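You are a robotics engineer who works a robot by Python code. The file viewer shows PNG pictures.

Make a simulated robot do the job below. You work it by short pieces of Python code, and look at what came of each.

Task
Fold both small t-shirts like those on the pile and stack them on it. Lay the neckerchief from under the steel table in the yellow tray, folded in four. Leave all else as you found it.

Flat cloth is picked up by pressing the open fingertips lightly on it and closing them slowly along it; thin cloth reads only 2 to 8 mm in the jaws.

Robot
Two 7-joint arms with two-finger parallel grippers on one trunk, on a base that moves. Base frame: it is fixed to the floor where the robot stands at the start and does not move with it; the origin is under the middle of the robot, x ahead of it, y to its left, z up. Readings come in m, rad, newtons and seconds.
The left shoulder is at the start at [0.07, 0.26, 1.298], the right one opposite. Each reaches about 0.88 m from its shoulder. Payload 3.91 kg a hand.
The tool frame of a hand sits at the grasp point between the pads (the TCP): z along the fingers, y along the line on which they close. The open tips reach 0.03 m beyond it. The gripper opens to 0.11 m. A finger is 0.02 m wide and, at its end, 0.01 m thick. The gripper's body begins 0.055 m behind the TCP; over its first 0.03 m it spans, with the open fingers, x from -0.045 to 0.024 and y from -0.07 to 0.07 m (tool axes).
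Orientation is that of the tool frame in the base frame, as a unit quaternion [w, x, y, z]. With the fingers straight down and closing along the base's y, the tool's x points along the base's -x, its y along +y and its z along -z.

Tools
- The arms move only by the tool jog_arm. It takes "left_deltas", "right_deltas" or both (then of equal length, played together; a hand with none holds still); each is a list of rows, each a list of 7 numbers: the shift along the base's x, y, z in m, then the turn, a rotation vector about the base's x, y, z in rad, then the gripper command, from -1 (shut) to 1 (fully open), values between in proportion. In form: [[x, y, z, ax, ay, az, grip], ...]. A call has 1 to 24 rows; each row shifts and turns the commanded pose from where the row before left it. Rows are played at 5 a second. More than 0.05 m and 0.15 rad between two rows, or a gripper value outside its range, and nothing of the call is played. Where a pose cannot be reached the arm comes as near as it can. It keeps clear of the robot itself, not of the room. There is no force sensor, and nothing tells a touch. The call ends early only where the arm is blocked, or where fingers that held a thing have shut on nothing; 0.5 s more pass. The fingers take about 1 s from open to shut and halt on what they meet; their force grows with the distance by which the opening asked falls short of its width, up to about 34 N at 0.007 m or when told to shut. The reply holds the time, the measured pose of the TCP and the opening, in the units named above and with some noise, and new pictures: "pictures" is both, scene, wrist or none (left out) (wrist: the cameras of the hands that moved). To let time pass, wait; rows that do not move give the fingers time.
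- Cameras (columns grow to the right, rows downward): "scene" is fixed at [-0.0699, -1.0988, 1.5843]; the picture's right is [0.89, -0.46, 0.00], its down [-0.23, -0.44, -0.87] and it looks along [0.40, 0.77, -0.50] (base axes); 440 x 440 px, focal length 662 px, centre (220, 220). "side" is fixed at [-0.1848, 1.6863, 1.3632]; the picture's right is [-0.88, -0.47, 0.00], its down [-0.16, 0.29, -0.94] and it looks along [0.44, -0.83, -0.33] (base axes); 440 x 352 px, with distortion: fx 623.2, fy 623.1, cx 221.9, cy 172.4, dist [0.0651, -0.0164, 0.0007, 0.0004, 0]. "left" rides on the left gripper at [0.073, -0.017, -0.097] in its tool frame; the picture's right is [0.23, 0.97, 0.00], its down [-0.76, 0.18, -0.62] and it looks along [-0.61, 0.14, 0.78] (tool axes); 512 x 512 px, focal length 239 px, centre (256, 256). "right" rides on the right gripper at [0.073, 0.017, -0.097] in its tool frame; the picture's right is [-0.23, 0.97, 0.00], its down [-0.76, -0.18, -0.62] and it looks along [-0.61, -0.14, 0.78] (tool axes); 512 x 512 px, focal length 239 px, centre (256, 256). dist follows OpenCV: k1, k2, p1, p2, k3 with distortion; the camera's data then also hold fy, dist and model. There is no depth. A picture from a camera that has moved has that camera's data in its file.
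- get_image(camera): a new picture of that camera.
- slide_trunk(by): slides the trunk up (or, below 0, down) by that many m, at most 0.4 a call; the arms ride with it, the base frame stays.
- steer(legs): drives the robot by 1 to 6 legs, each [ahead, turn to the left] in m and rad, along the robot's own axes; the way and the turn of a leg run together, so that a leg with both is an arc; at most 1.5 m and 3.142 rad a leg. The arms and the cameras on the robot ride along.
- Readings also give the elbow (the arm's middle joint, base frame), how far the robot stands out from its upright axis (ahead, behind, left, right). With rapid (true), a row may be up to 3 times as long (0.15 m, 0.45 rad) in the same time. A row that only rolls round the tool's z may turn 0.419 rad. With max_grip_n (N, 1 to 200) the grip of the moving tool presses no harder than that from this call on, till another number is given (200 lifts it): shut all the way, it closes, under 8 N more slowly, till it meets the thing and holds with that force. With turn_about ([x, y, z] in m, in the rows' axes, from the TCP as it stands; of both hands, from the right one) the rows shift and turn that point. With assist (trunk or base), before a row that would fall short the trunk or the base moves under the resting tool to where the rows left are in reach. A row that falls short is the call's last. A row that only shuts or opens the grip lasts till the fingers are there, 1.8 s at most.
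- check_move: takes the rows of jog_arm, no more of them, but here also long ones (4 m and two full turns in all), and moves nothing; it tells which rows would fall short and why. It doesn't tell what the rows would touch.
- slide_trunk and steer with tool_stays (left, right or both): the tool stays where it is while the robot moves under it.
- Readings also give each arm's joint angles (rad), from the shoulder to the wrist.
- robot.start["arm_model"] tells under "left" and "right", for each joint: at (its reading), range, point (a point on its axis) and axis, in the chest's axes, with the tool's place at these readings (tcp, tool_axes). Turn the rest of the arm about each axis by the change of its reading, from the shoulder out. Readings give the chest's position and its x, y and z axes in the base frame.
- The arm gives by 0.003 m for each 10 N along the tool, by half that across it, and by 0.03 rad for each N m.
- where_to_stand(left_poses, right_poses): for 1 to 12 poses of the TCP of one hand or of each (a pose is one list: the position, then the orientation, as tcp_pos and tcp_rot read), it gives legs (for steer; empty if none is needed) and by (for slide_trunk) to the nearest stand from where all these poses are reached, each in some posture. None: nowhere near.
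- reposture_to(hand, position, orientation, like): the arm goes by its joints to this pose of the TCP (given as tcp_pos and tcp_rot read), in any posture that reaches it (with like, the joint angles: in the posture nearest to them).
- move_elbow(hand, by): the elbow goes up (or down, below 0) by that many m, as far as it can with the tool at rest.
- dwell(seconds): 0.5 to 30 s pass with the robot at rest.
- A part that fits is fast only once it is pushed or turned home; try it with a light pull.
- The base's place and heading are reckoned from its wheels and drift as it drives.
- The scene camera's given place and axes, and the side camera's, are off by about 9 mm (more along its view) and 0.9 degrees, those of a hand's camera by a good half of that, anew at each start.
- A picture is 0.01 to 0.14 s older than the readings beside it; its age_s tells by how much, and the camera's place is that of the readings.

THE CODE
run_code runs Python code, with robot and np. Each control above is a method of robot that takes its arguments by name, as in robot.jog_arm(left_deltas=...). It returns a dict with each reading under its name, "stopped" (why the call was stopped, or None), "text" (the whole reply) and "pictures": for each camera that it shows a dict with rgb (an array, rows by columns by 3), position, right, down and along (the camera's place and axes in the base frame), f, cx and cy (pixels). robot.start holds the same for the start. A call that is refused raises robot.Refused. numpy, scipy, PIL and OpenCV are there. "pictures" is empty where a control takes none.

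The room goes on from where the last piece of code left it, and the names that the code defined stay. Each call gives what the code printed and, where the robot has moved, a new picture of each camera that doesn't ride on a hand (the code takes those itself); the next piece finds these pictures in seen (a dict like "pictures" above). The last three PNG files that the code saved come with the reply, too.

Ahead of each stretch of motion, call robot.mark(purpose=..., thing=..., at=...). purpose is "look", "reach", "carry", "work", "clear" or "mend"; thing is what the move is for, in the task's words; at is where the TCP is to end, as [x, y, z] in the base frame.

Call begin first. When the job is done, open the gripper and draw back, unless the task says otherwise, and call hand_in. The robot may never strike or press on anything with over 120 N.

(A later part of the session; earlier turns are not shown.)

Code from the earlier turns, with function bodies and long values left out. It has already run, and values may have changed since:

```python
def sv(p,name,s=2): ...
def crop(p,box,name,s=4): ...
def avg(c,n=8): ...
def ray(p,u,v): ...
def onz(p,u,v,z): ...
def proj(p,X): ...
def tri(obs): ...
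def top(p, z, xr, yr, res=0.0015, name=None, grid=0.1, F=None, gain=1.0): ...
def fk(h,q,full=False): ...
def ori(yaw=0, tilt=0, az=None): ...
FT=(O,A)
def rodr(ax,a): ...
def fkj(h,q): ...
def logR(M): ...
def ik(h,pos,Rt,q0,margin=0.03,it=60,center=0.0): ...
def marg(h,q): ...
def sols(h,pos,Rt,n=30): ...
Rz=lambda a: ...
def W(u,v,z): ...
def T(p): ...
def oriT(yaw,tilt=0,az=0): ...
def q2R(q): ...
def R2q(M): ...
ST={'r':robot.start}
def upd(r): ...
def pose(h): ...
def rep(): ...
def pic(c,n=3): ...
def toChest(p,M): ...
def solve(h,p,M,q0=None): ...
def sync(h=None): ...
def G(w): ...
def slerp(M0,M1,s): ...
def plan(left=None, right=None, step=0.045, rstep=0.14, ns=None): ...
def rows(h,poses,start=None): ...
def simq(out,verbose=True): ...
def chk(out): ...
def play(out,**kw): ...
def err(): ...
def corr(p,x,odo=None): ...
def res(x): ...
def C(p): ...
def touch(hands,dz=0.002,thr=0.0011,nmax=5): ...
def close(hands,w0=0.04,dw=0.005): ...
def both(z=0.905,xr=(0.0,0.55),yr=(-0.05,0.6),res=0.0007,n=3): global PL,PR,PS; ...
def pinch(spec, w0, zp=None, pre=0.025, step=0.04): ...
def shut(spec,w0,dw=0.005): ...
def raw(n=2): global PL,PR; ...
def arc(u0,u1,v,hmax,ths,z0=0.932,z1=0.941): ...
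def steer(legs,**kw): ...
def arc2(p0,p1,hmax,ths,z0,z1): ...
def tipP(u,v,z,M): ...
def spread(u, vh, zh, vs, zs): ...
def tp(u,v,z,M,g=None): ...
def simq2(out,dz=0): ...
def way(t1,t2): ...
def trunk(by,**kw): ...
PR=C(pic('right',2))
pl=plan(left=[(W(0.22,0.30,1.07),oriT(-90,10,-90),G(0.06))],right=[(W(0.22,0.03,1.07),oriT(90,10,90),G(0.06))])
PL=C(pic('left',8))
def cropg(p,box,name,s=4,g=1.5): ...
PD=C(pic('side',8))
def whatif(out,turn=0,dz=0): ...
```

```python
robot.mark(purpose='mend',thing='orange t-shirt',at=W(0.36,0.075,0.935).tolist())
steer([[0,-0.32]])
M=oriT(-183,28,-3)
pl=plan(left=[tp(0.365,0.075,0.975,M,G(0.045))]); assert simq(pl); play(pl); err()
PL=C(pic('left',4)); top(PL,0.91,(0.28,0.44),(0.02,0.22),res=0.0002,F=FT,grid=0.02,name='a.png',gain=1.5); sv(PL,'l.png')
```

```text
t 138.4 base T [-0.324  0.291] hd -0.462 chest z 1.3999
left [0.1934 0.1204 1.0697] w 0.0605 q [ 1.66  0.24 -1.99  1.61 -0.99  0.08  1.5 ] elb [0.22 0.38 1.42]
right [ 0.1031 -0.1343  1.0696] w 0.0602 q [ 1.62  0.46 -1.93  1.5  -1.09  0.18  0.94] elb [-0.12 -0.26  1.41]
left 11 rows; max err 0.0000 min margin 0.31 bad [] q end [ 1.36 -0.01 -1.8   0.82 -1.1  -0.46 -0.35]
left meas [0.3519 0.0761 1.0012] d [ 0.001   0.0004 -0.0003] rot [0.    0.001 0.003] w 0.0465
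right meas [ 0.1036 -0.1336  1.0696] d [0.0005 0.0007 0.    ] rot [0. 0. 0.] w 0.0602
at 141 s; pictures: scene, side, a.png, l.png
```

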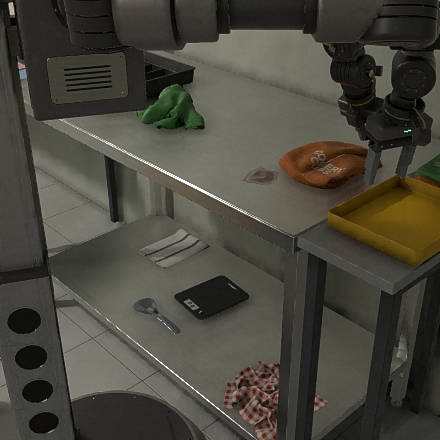

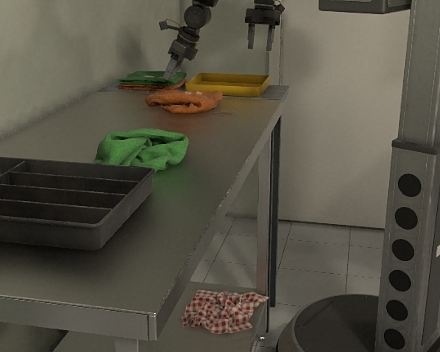

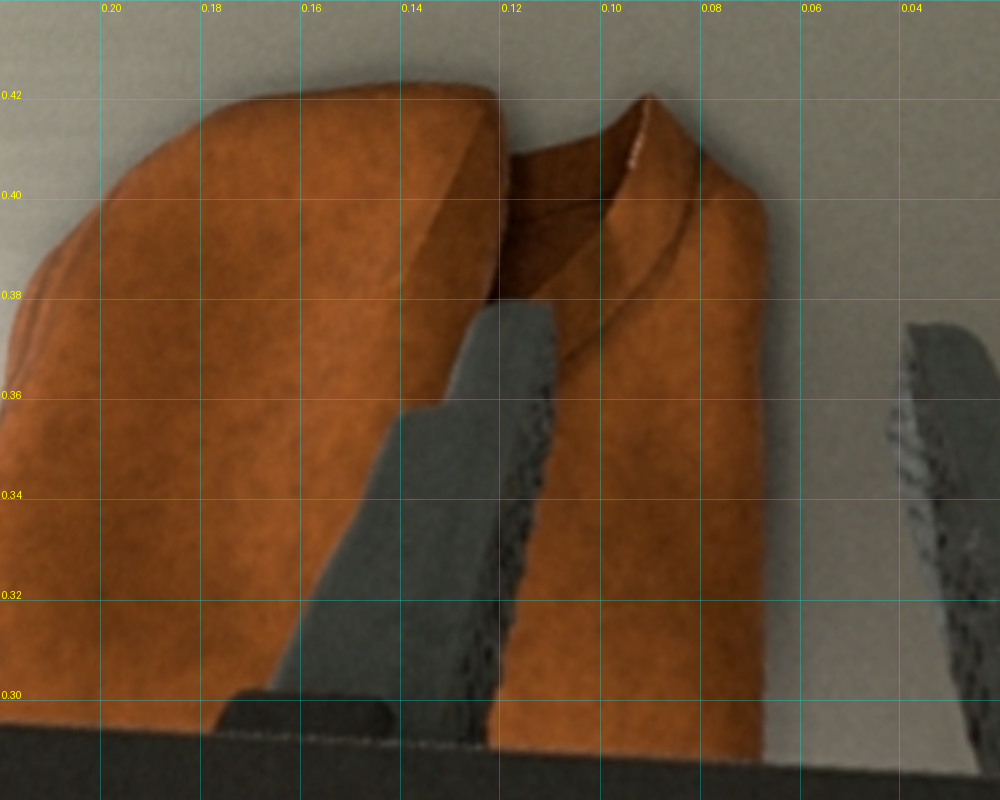

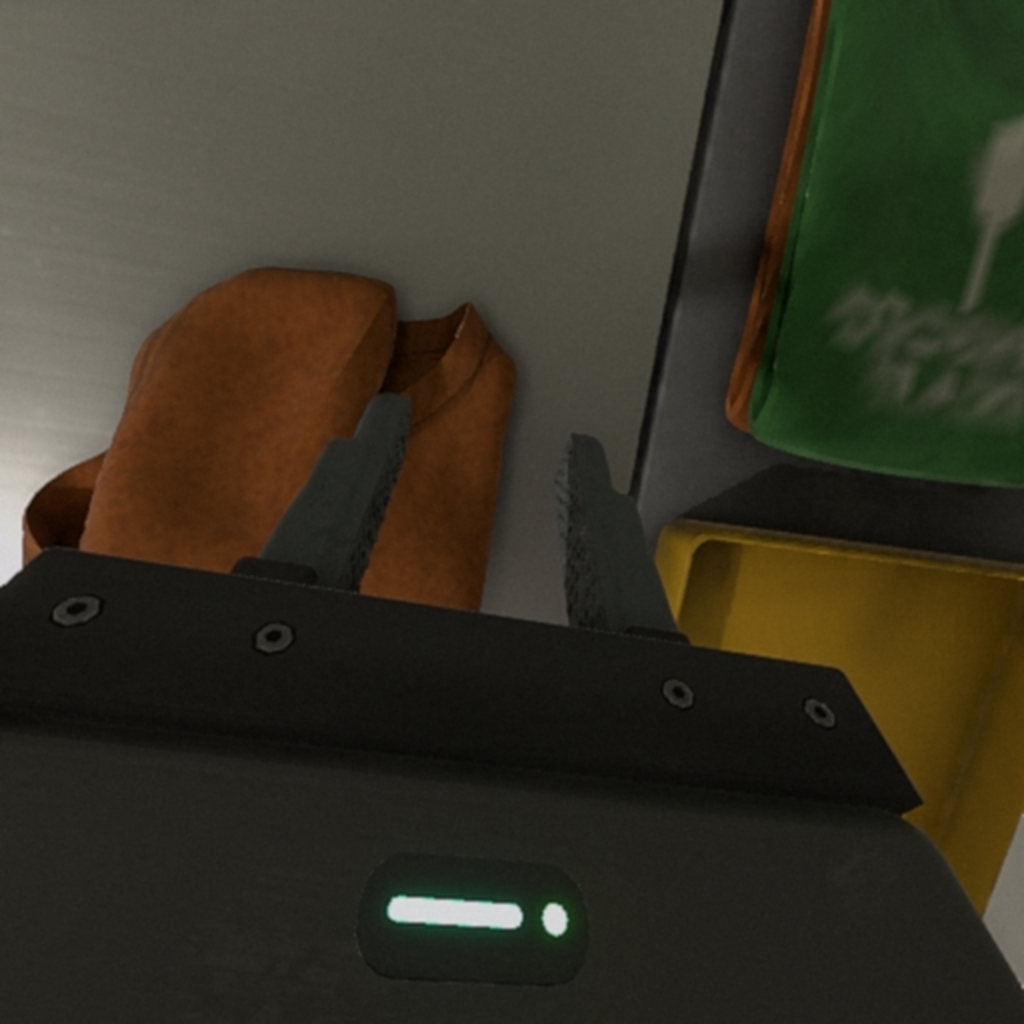

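```python
M=oriT(-181,28,-1)
pl=plan(left=[tp(0.381,0.077,0.93,M,G(0.033)),tp(0.381,0.077,0.9075,M)],step=[0.02,0.009]); assert simq(pl); play(pl); err()
PL=C(pic('left',2)); cropg(PL,(100,100,400,320),'a.png',3)
shut({'left':(None,None,(0,0.004))},0.033)
PL=C(pic('left',2)); cropg(PL,(100,100,400,320),'b.png',3)
```

```text
left 6 rows; max err 0.0000 min margin 0.34 bad [] q end [ 1.05 -0.03 -1.14  0.55 -0.74 -0.91 -1.14]
left meas [0.3672 0.0787 0.9354] d [0.0003 0.0014 0.0014] rot [0.    0.002 0.002] w 0.0333
right meas [ 0.1034 -0.1334  1.0699] d [0.0002 0.0009 0.0003] rot [0. 0. 0.] w 0.0602
left meas [0.3671 0.0817 0.935 ] d [0.0002 0.0005 0.001 ] rot [0.    0.002 0.002] w 0.0045
right meas [ 0.1033 -0.1335  1.0699] d [0.0002 0.0008 0.0003] rot [0. 0. 0.] w 0.0602
at 150 s; pictures: scene, side, a.png, b.png
```

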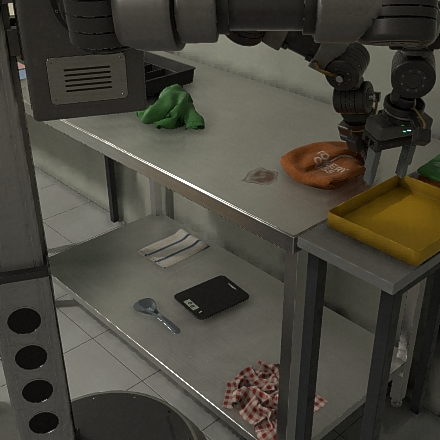

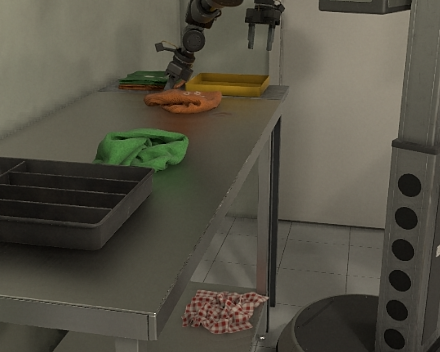

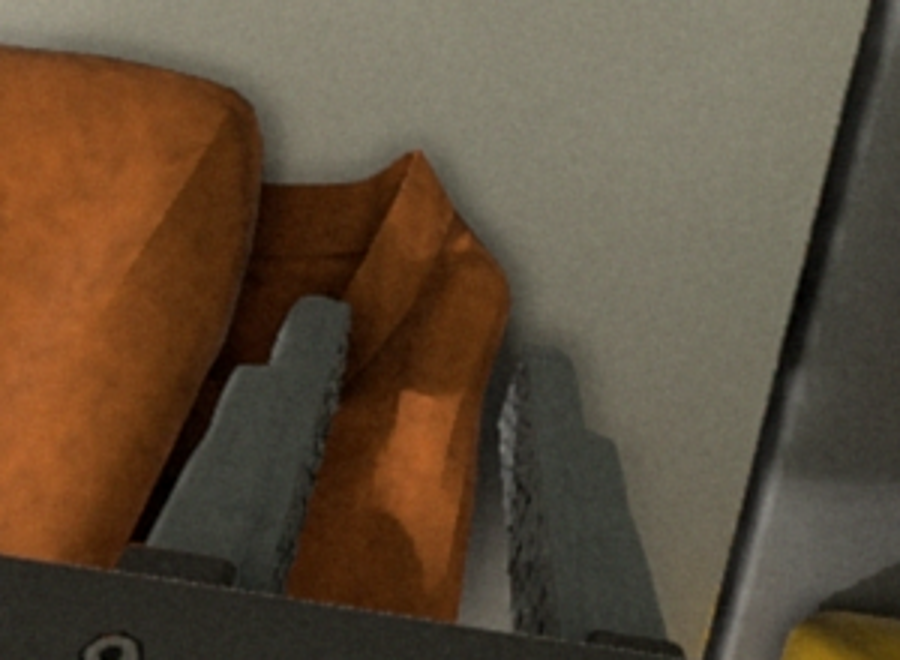

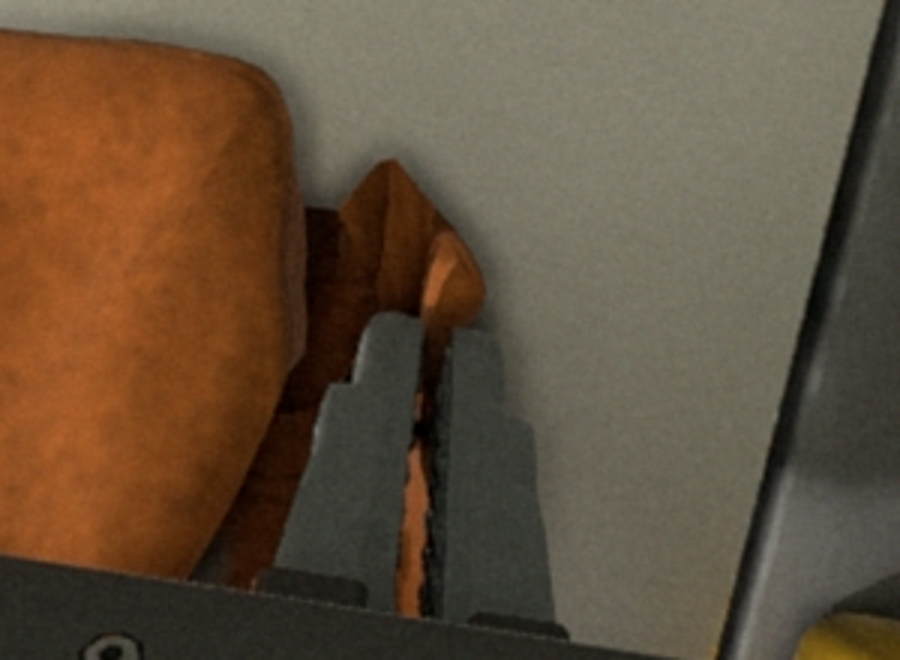

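```python
robot.mark(purpose='mend',thing='orange t-shirt',at=W(0.2,0.4,1.15).tolist())
pl=plan(left=[tp(0.375,0.09,0.97,oriT(-178,26,2)),tp(0.31,0.12,1.08,oriT(-160,20,20)),tp(0.19,0.16,1.14,oriT(-120,10,60))],step=[0.02,0.03,0.03]); assert simq(pl); play(pl); err()
steer([[0,0.44]])
raw(3); PS=C(pic('scene',4)); cropg(PS,(180,20,420,220),'s.png',4,1.3); PD=C(pic('side',6)); cropg(PD,(100,20,260,150),'d.png',6,1.3)
```

```text
left 15 rows; max err 0.0000 min margin 0.08 bad [] q end [ 2.01  0.05 -2.17  1.7  -1.13  0.36  1.5 ]
left meas [0.1885 0.157  1.1685] d [ 0.0011  0.0015 -0.001 ] rot [0.    0.003 0.001] w 0.0042
right meas [ 0.1041 -0.1337  1.0696] d [0.001  0.0006 0.    ] rot [0. 0. 0.] w 0.0602
t 155.8 base T [-0.319  0.288] hd -0.014 chest z 1.3999
left [0.1966 0.3893 1.1691] w 0.0042 q [ 1.96  0.08 -2.09  1.68 -1.23  0.32  1.47] elb [0.11 0.55 1.53]
right [0.2448 0.0905 1.07  ] w 0.0602 q [ 1.63  0.46 -1.94  1.51 -1.08  0.18  0.94] elb [ 0.09 -0.12  1.41]
at 156 s; pictures: scene, side, lr.png, s.png, d.png
```

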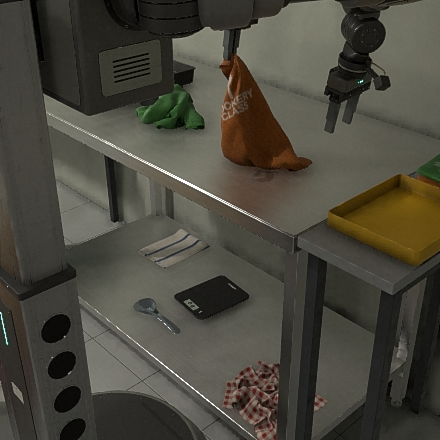

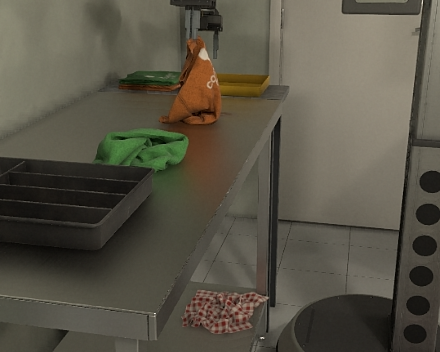

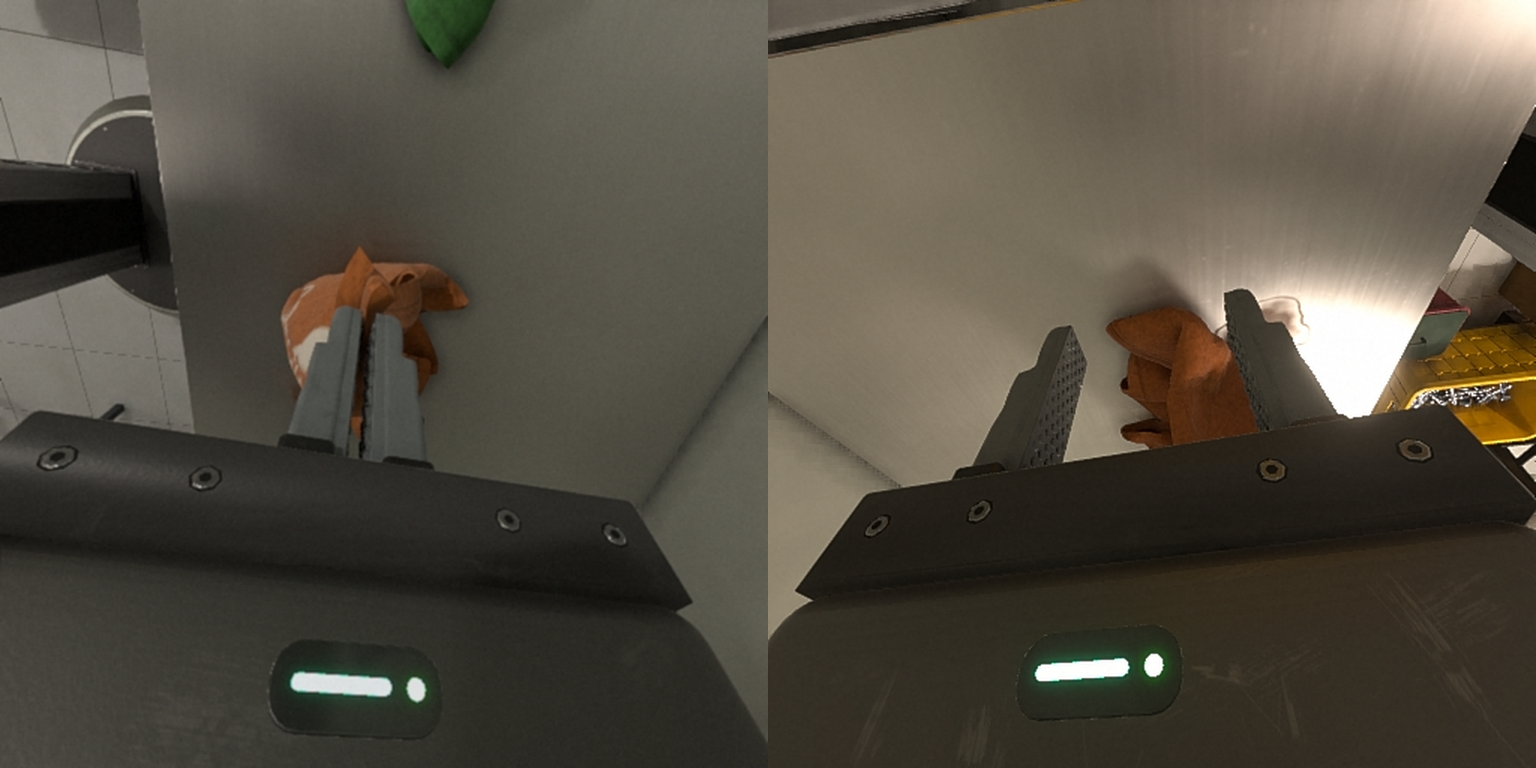

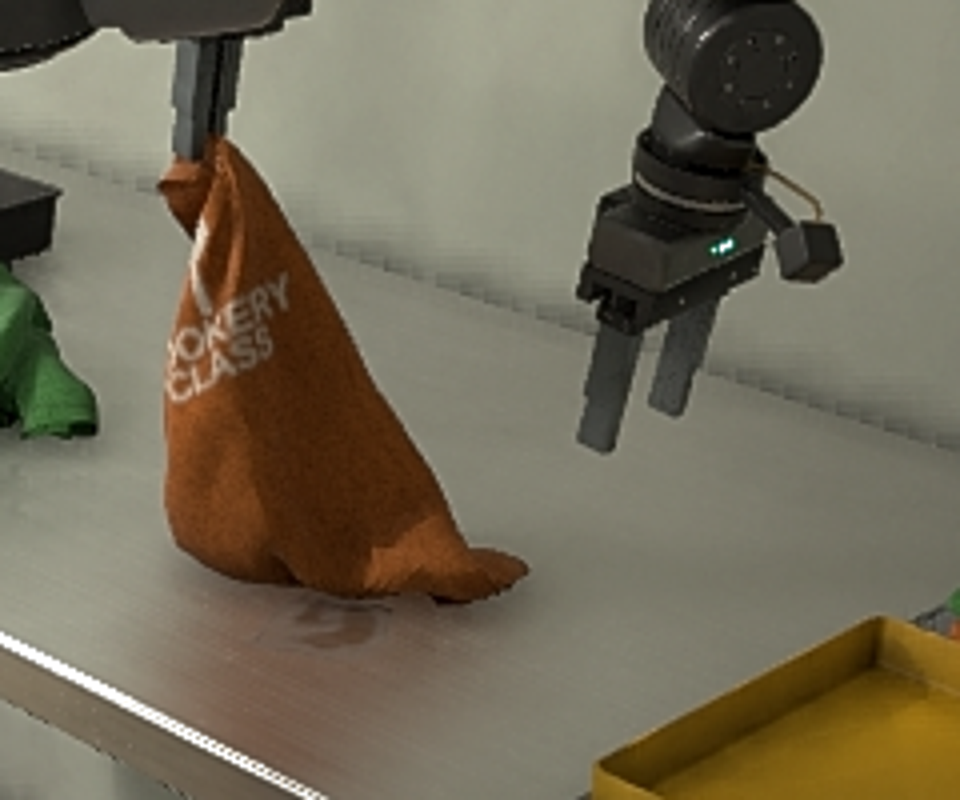

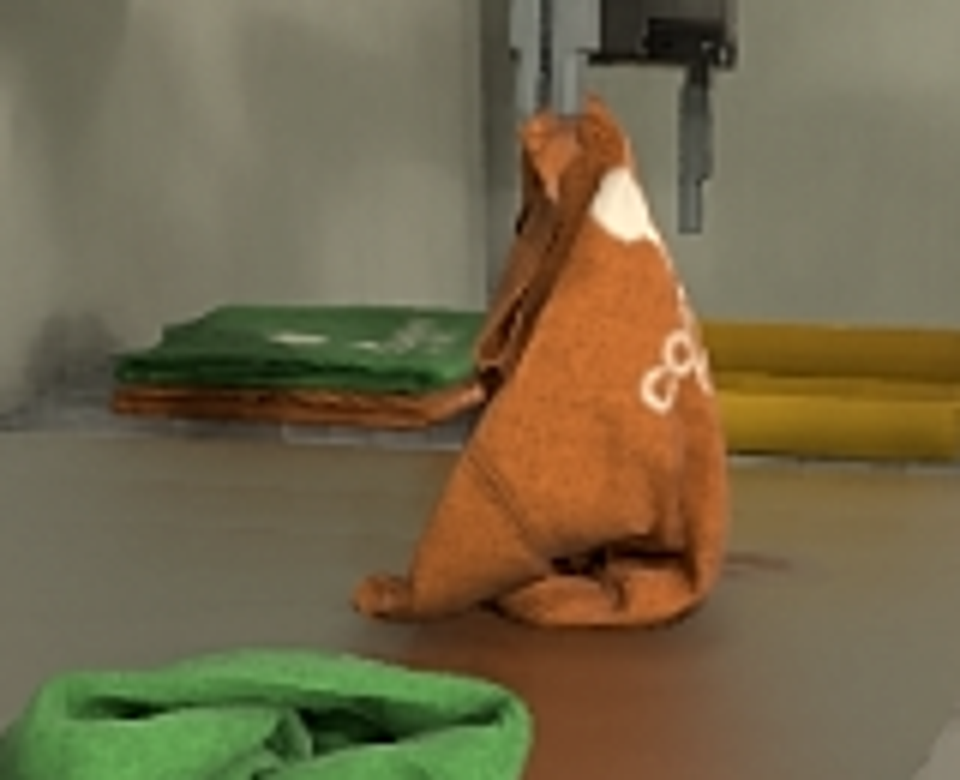

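```python
PR0=PR
robot.mark(purpose='mend',thing='hem of the orange t-shirt',at=W(0.28,0.2,0.94).tolist())
pl=plan(right=[(W(0.28,0.19,1.0),oriT(100,5,90),G(0.06))]); assert simq(pl); play(pl)
PR=C(pic('right',4)); cropg(PR,(120,60,420,320),'r.png',4,1.5); top(PR,0.912,(0.16,0.38),(0.14,0.40),res=0.00025,F=FT,grid=0.02,name='a.png',gain=1.6);top(PR0,0.912,(0.16,0.38),(0.14,0.40),res=0.00025,F=FT,grid=0.02,name='b.png',gain=1.6)
```

```text
right 3 rows; max err 0.0000 min margin 0.39 bad [] q end [ 1.49  0.1  -1.99  1.09 -1.07  0.17  0.85]
at 157 s; pictures: scene, side, r.png, a.png, b.png
```

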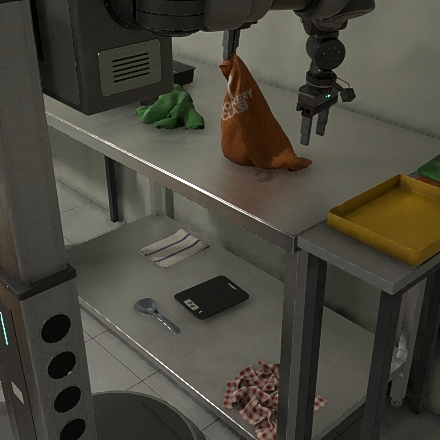

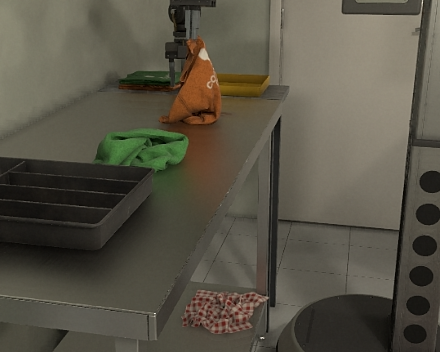

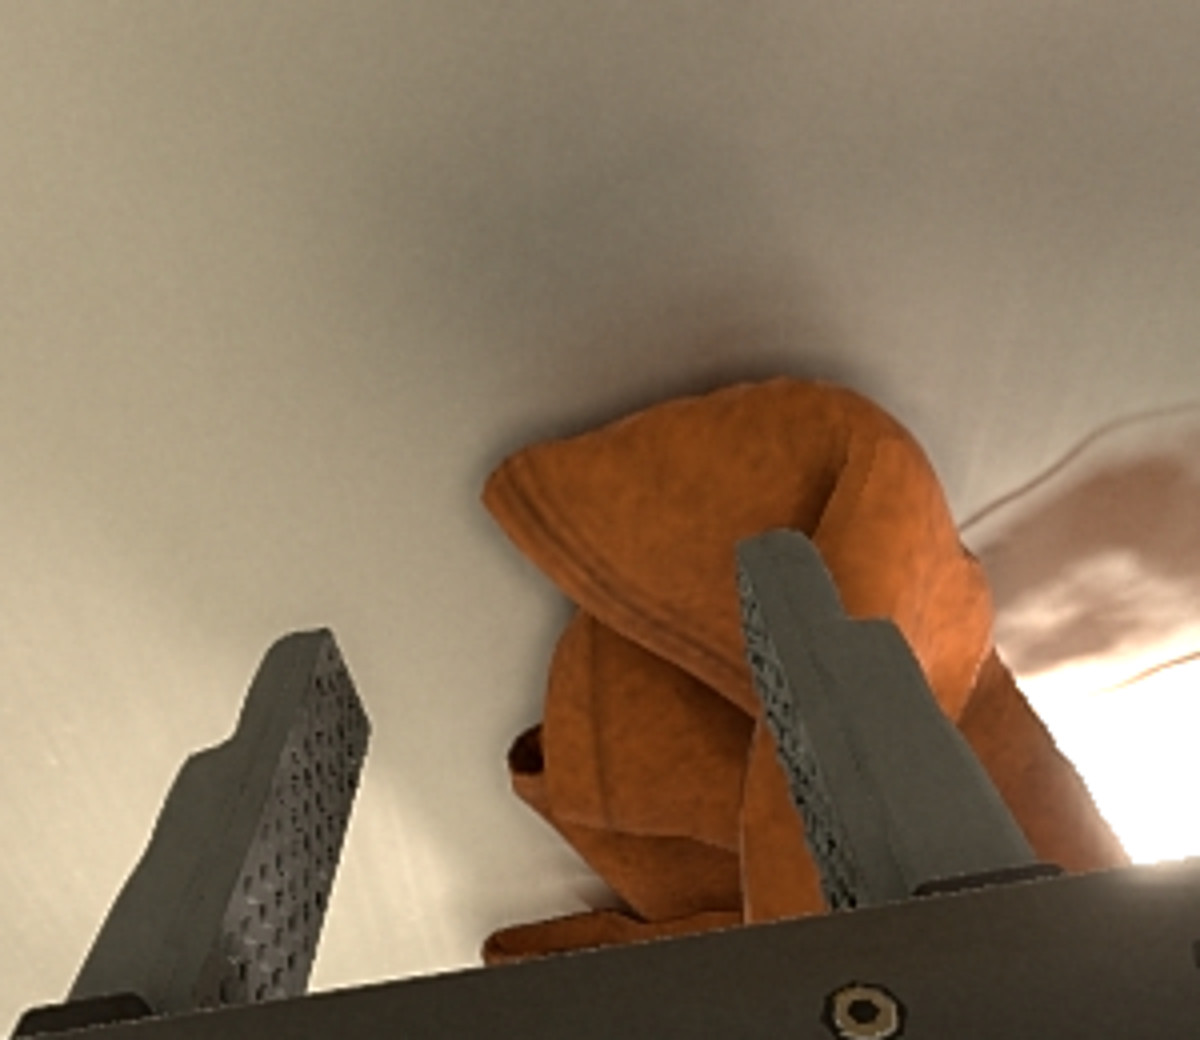

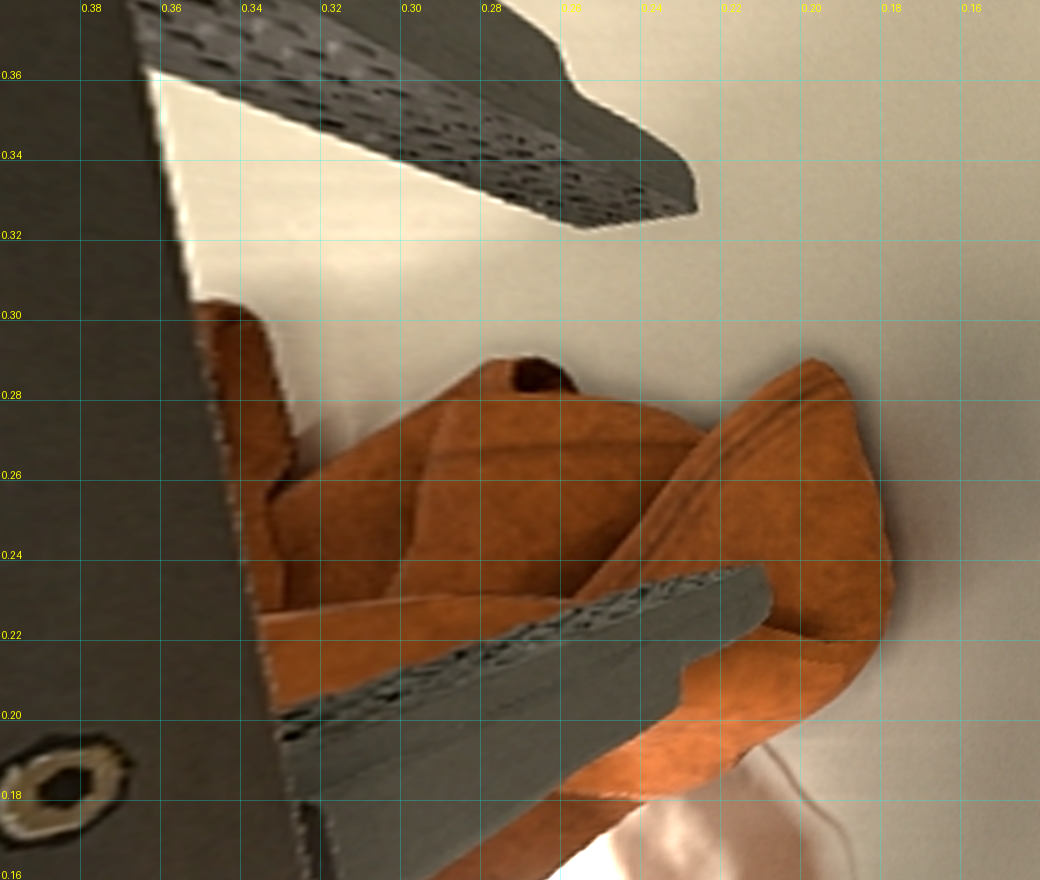

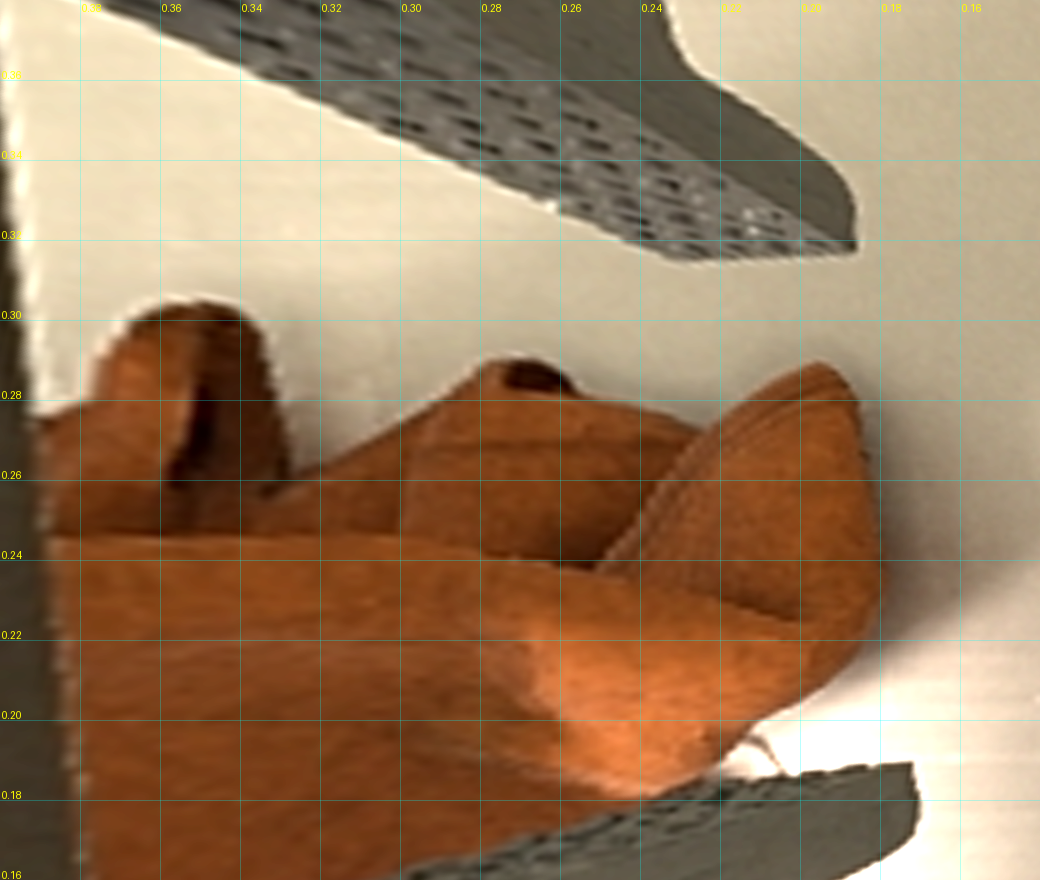

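```python
M=oriT(130)
spec={'right':((0.275,0.202),M,(0,0))}
pinch(spec,0.044,zp={'right':0.9335},pre=0.03)
PR=C(pic('right',2)); cropg(PR,(120,80,420,320),'a.png',3)
shut(spec,0.044)
PR=C(pic('right',2)); cropg(PR,(120,80,420,320),'b.png',3)
```

```text
right 9 rows; max err 0.0000 min margin 0.33 bad [] q end [ 1.32 -0.04 -1.96  0.79 -1.13  0.07  0.18]
left meas [0.1962 0.3883 1.1694] d [-0.0005 -0.0009  0.0003] rot [0. 0. 0.] w 0.0042
right meas [0.2751 0.201  0.9345] d [ 0.0001 -0.001   0.001 ] rot [-0.002  0.001 -0.001] w 0.044
left meas [0.1957 0.3882 1.1696] d [-0.0009 -0.0011  0.0005] rot [ 0.002 -0.001 -0.001] w 0.0042
right meas [0.2747 0.2011 0.9352] d [-0.0003 -0.0009  0.0017] rot [-0.001  0.003  0.003] w 0.0045
at 163 s; pictures: scene, side, a.png, b.png
```

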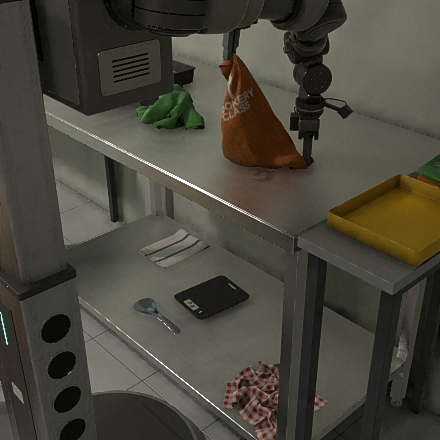

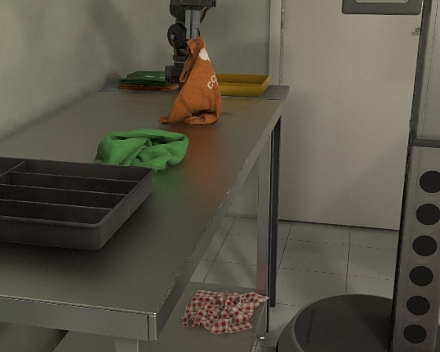

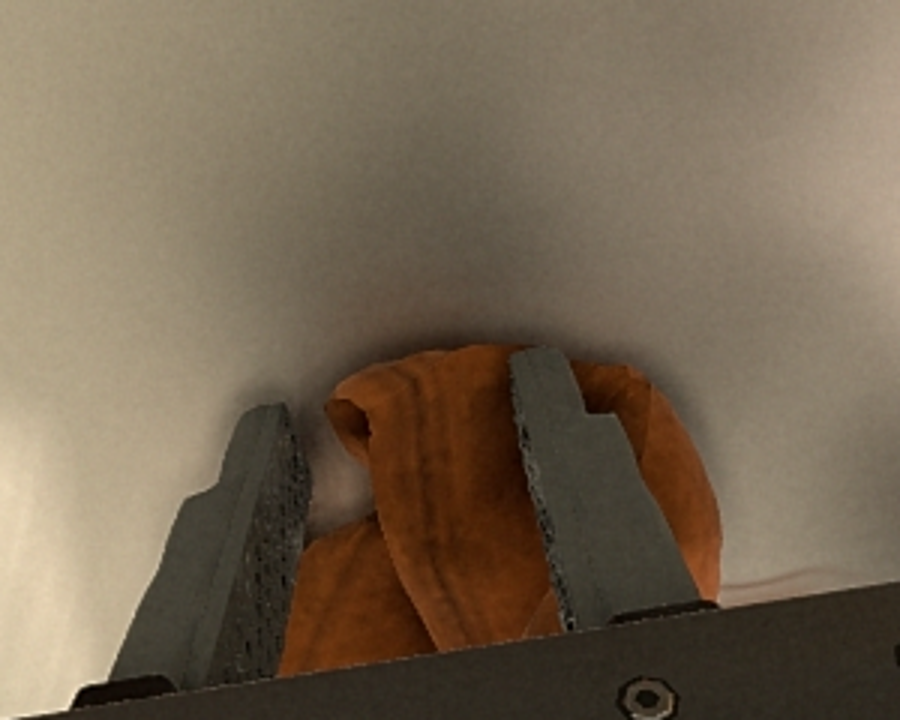

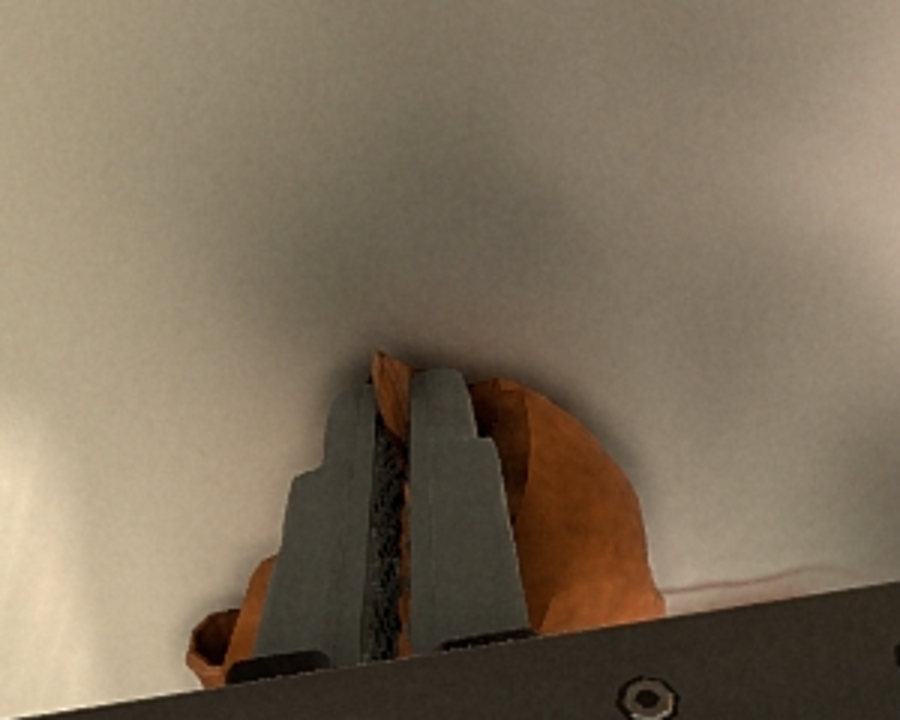

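```python
robot.mark(purpose='work',thing='orange t-shirt',at=W(0.08,0.11,1.32).tolist())
pl=plan(left=[tp(0.19,0.41,1.17,oriT(-92,10,90)),tp(0.15,0.44,1.25,oriT(-90,12,90)),tp(0.08,0.46,1.30,oriT(-90,12,90))],
        right=[tp(0.25,0.16,1.02,oriT(110)),tp(0.17,0.12,1.19,oriT(92,5,-90)),tp(0.08,0.115,1.30,oriT(90,8,-90))],step=0.03); assert simq(pl); play(pl); err()
raw(3); PS=C(pic('scene',4)); cropg(PS,(120,0,380,240),'s.png',4,1.3); PD=C(pic('side',6)); cropg(PD,(160,0,320,150),'d.png',6,1.3)
```

```text
left 17 rows; max err 0.0000 min margin 0.33 bad [] q end [ 2.47  0.26 -2.05  2.18 -1.14  0.65  1.78]
right 17 rows; max err 0.0000 min margin 0.34 bad [] q end [ 2.44  0.31 -2.03  2.17 -1.13  0.62  1.74]
left meas [0.0785 0.4527 1.3292] d [-0.0015 -0.0011 -0.0001] rot [-0.001  0.001 -0.004] w 0.0042
right meas [0.0786 0.1189 1.3304] d [-0.0014 -0.0003  0.0007] rot [0.001 0.    0.005] w 0.0045
at 169 s; pictures: scene, side, lr.png, s.png, d.png
```

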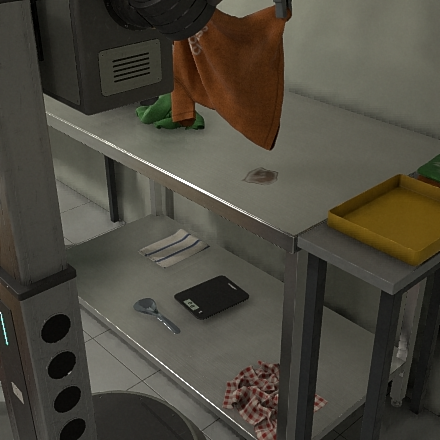

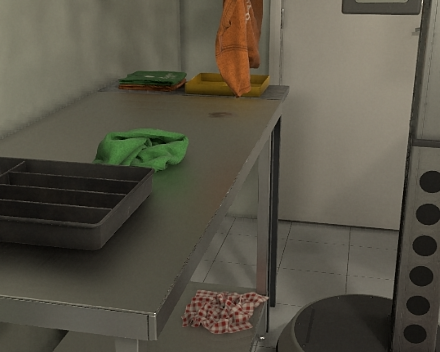

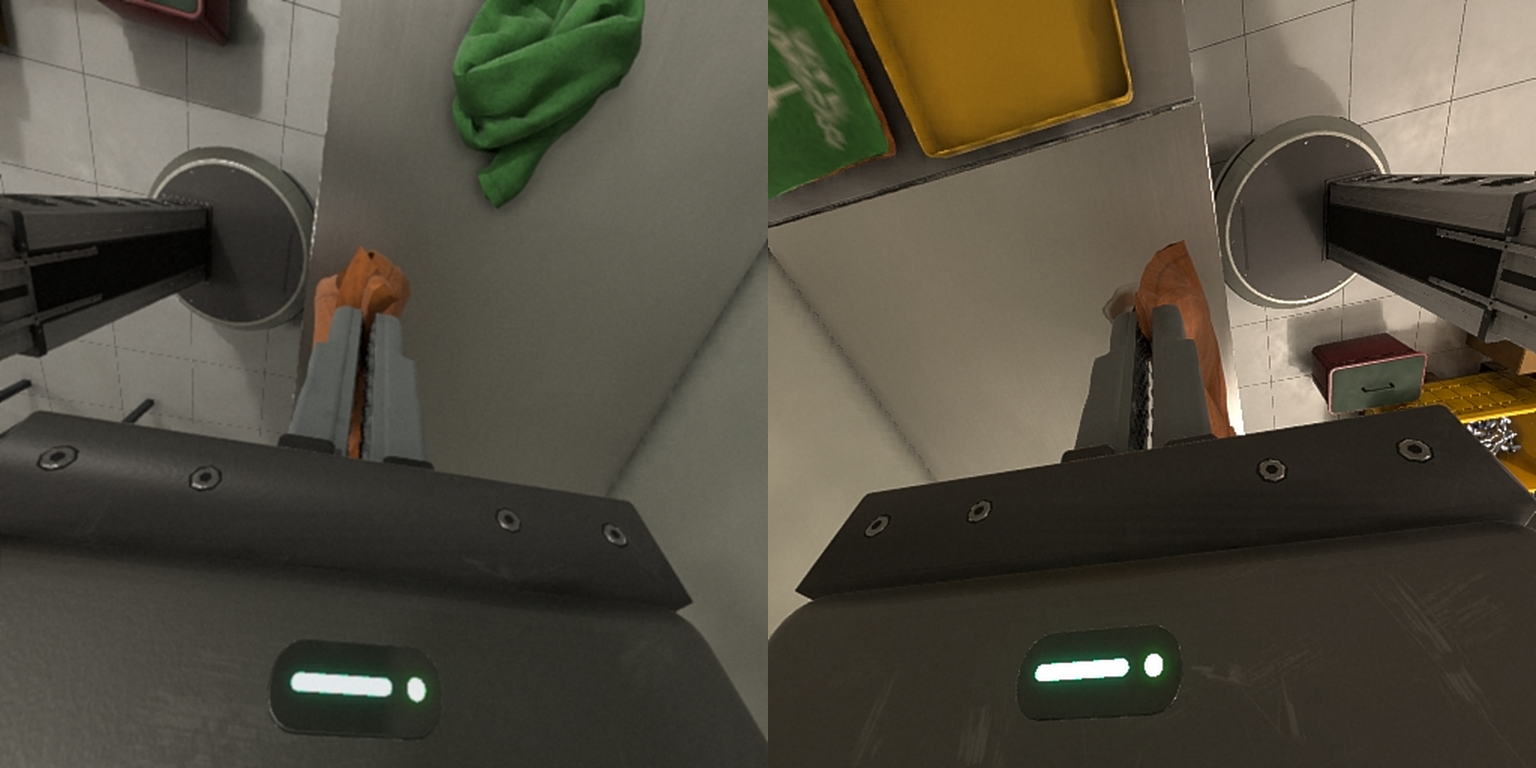

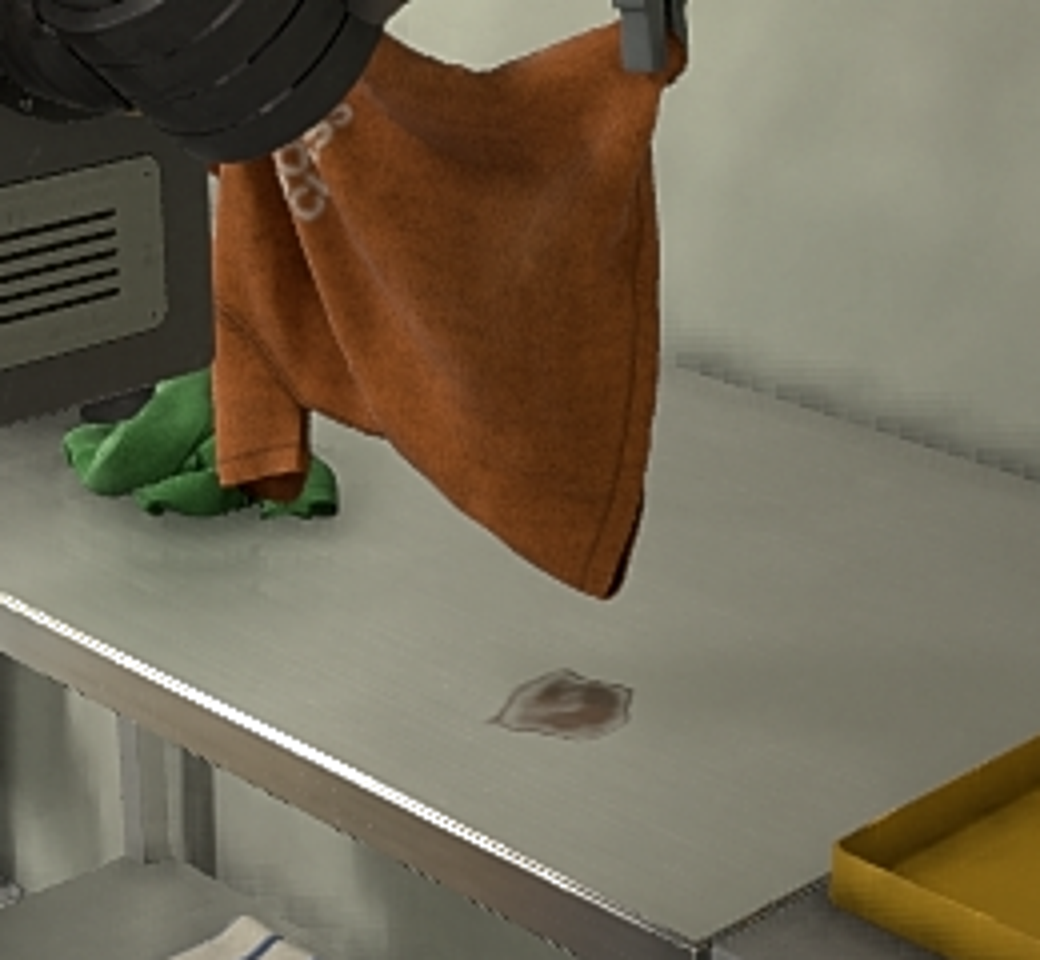

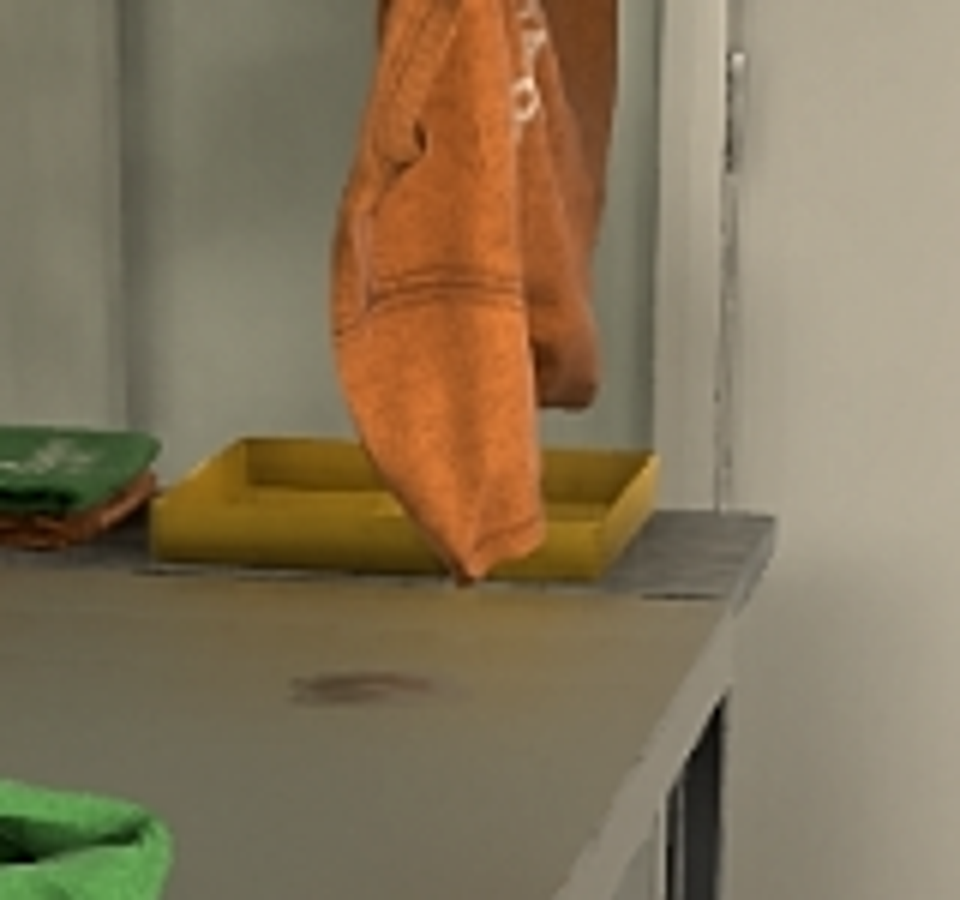

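```python
pl=plan(left=[tp(0.05,0.478,1.275,oriT(-90,12,90))],right=[tp(0.05,0.098,1.335,oriT(90,8,-90))],step=0.012); assert simq(pl); play(pl); err()
raw(3); PS=C(pic('scene',4)); cropg(PS,(120,0,380,240),'s.png',4,1.3); PD=C(pic('side',6)); cropg(PD,(160,0,320,150),'d.png',6,1.3)
```

```text
left 5 rows; max err 0.0000 min margin 0.17 bad [] q end [ 2.43  0.32 -2.02  2.35 -1.12  0.57  1.91]
right 5 rows; max err 0.0000 min margin 0.26 bad [] q end [ 2.55  0.38 -1.97  2.25 -1.15  0.73  1.77]
left meas [0.0479 0.4701 1.3053] d [-0.0021 -0.0016  0.001 ] rot [-0.004 -0.002 -0.006] w 0.0042
right meas [0.0478 0.1027 1.3653] d [-0.0022  0.0005  0.0006] rot [ 0.003 -0.001  0.004] w 0.0045
at 172 s; pictures: scene, side, lr.png, s.png, d.png
```

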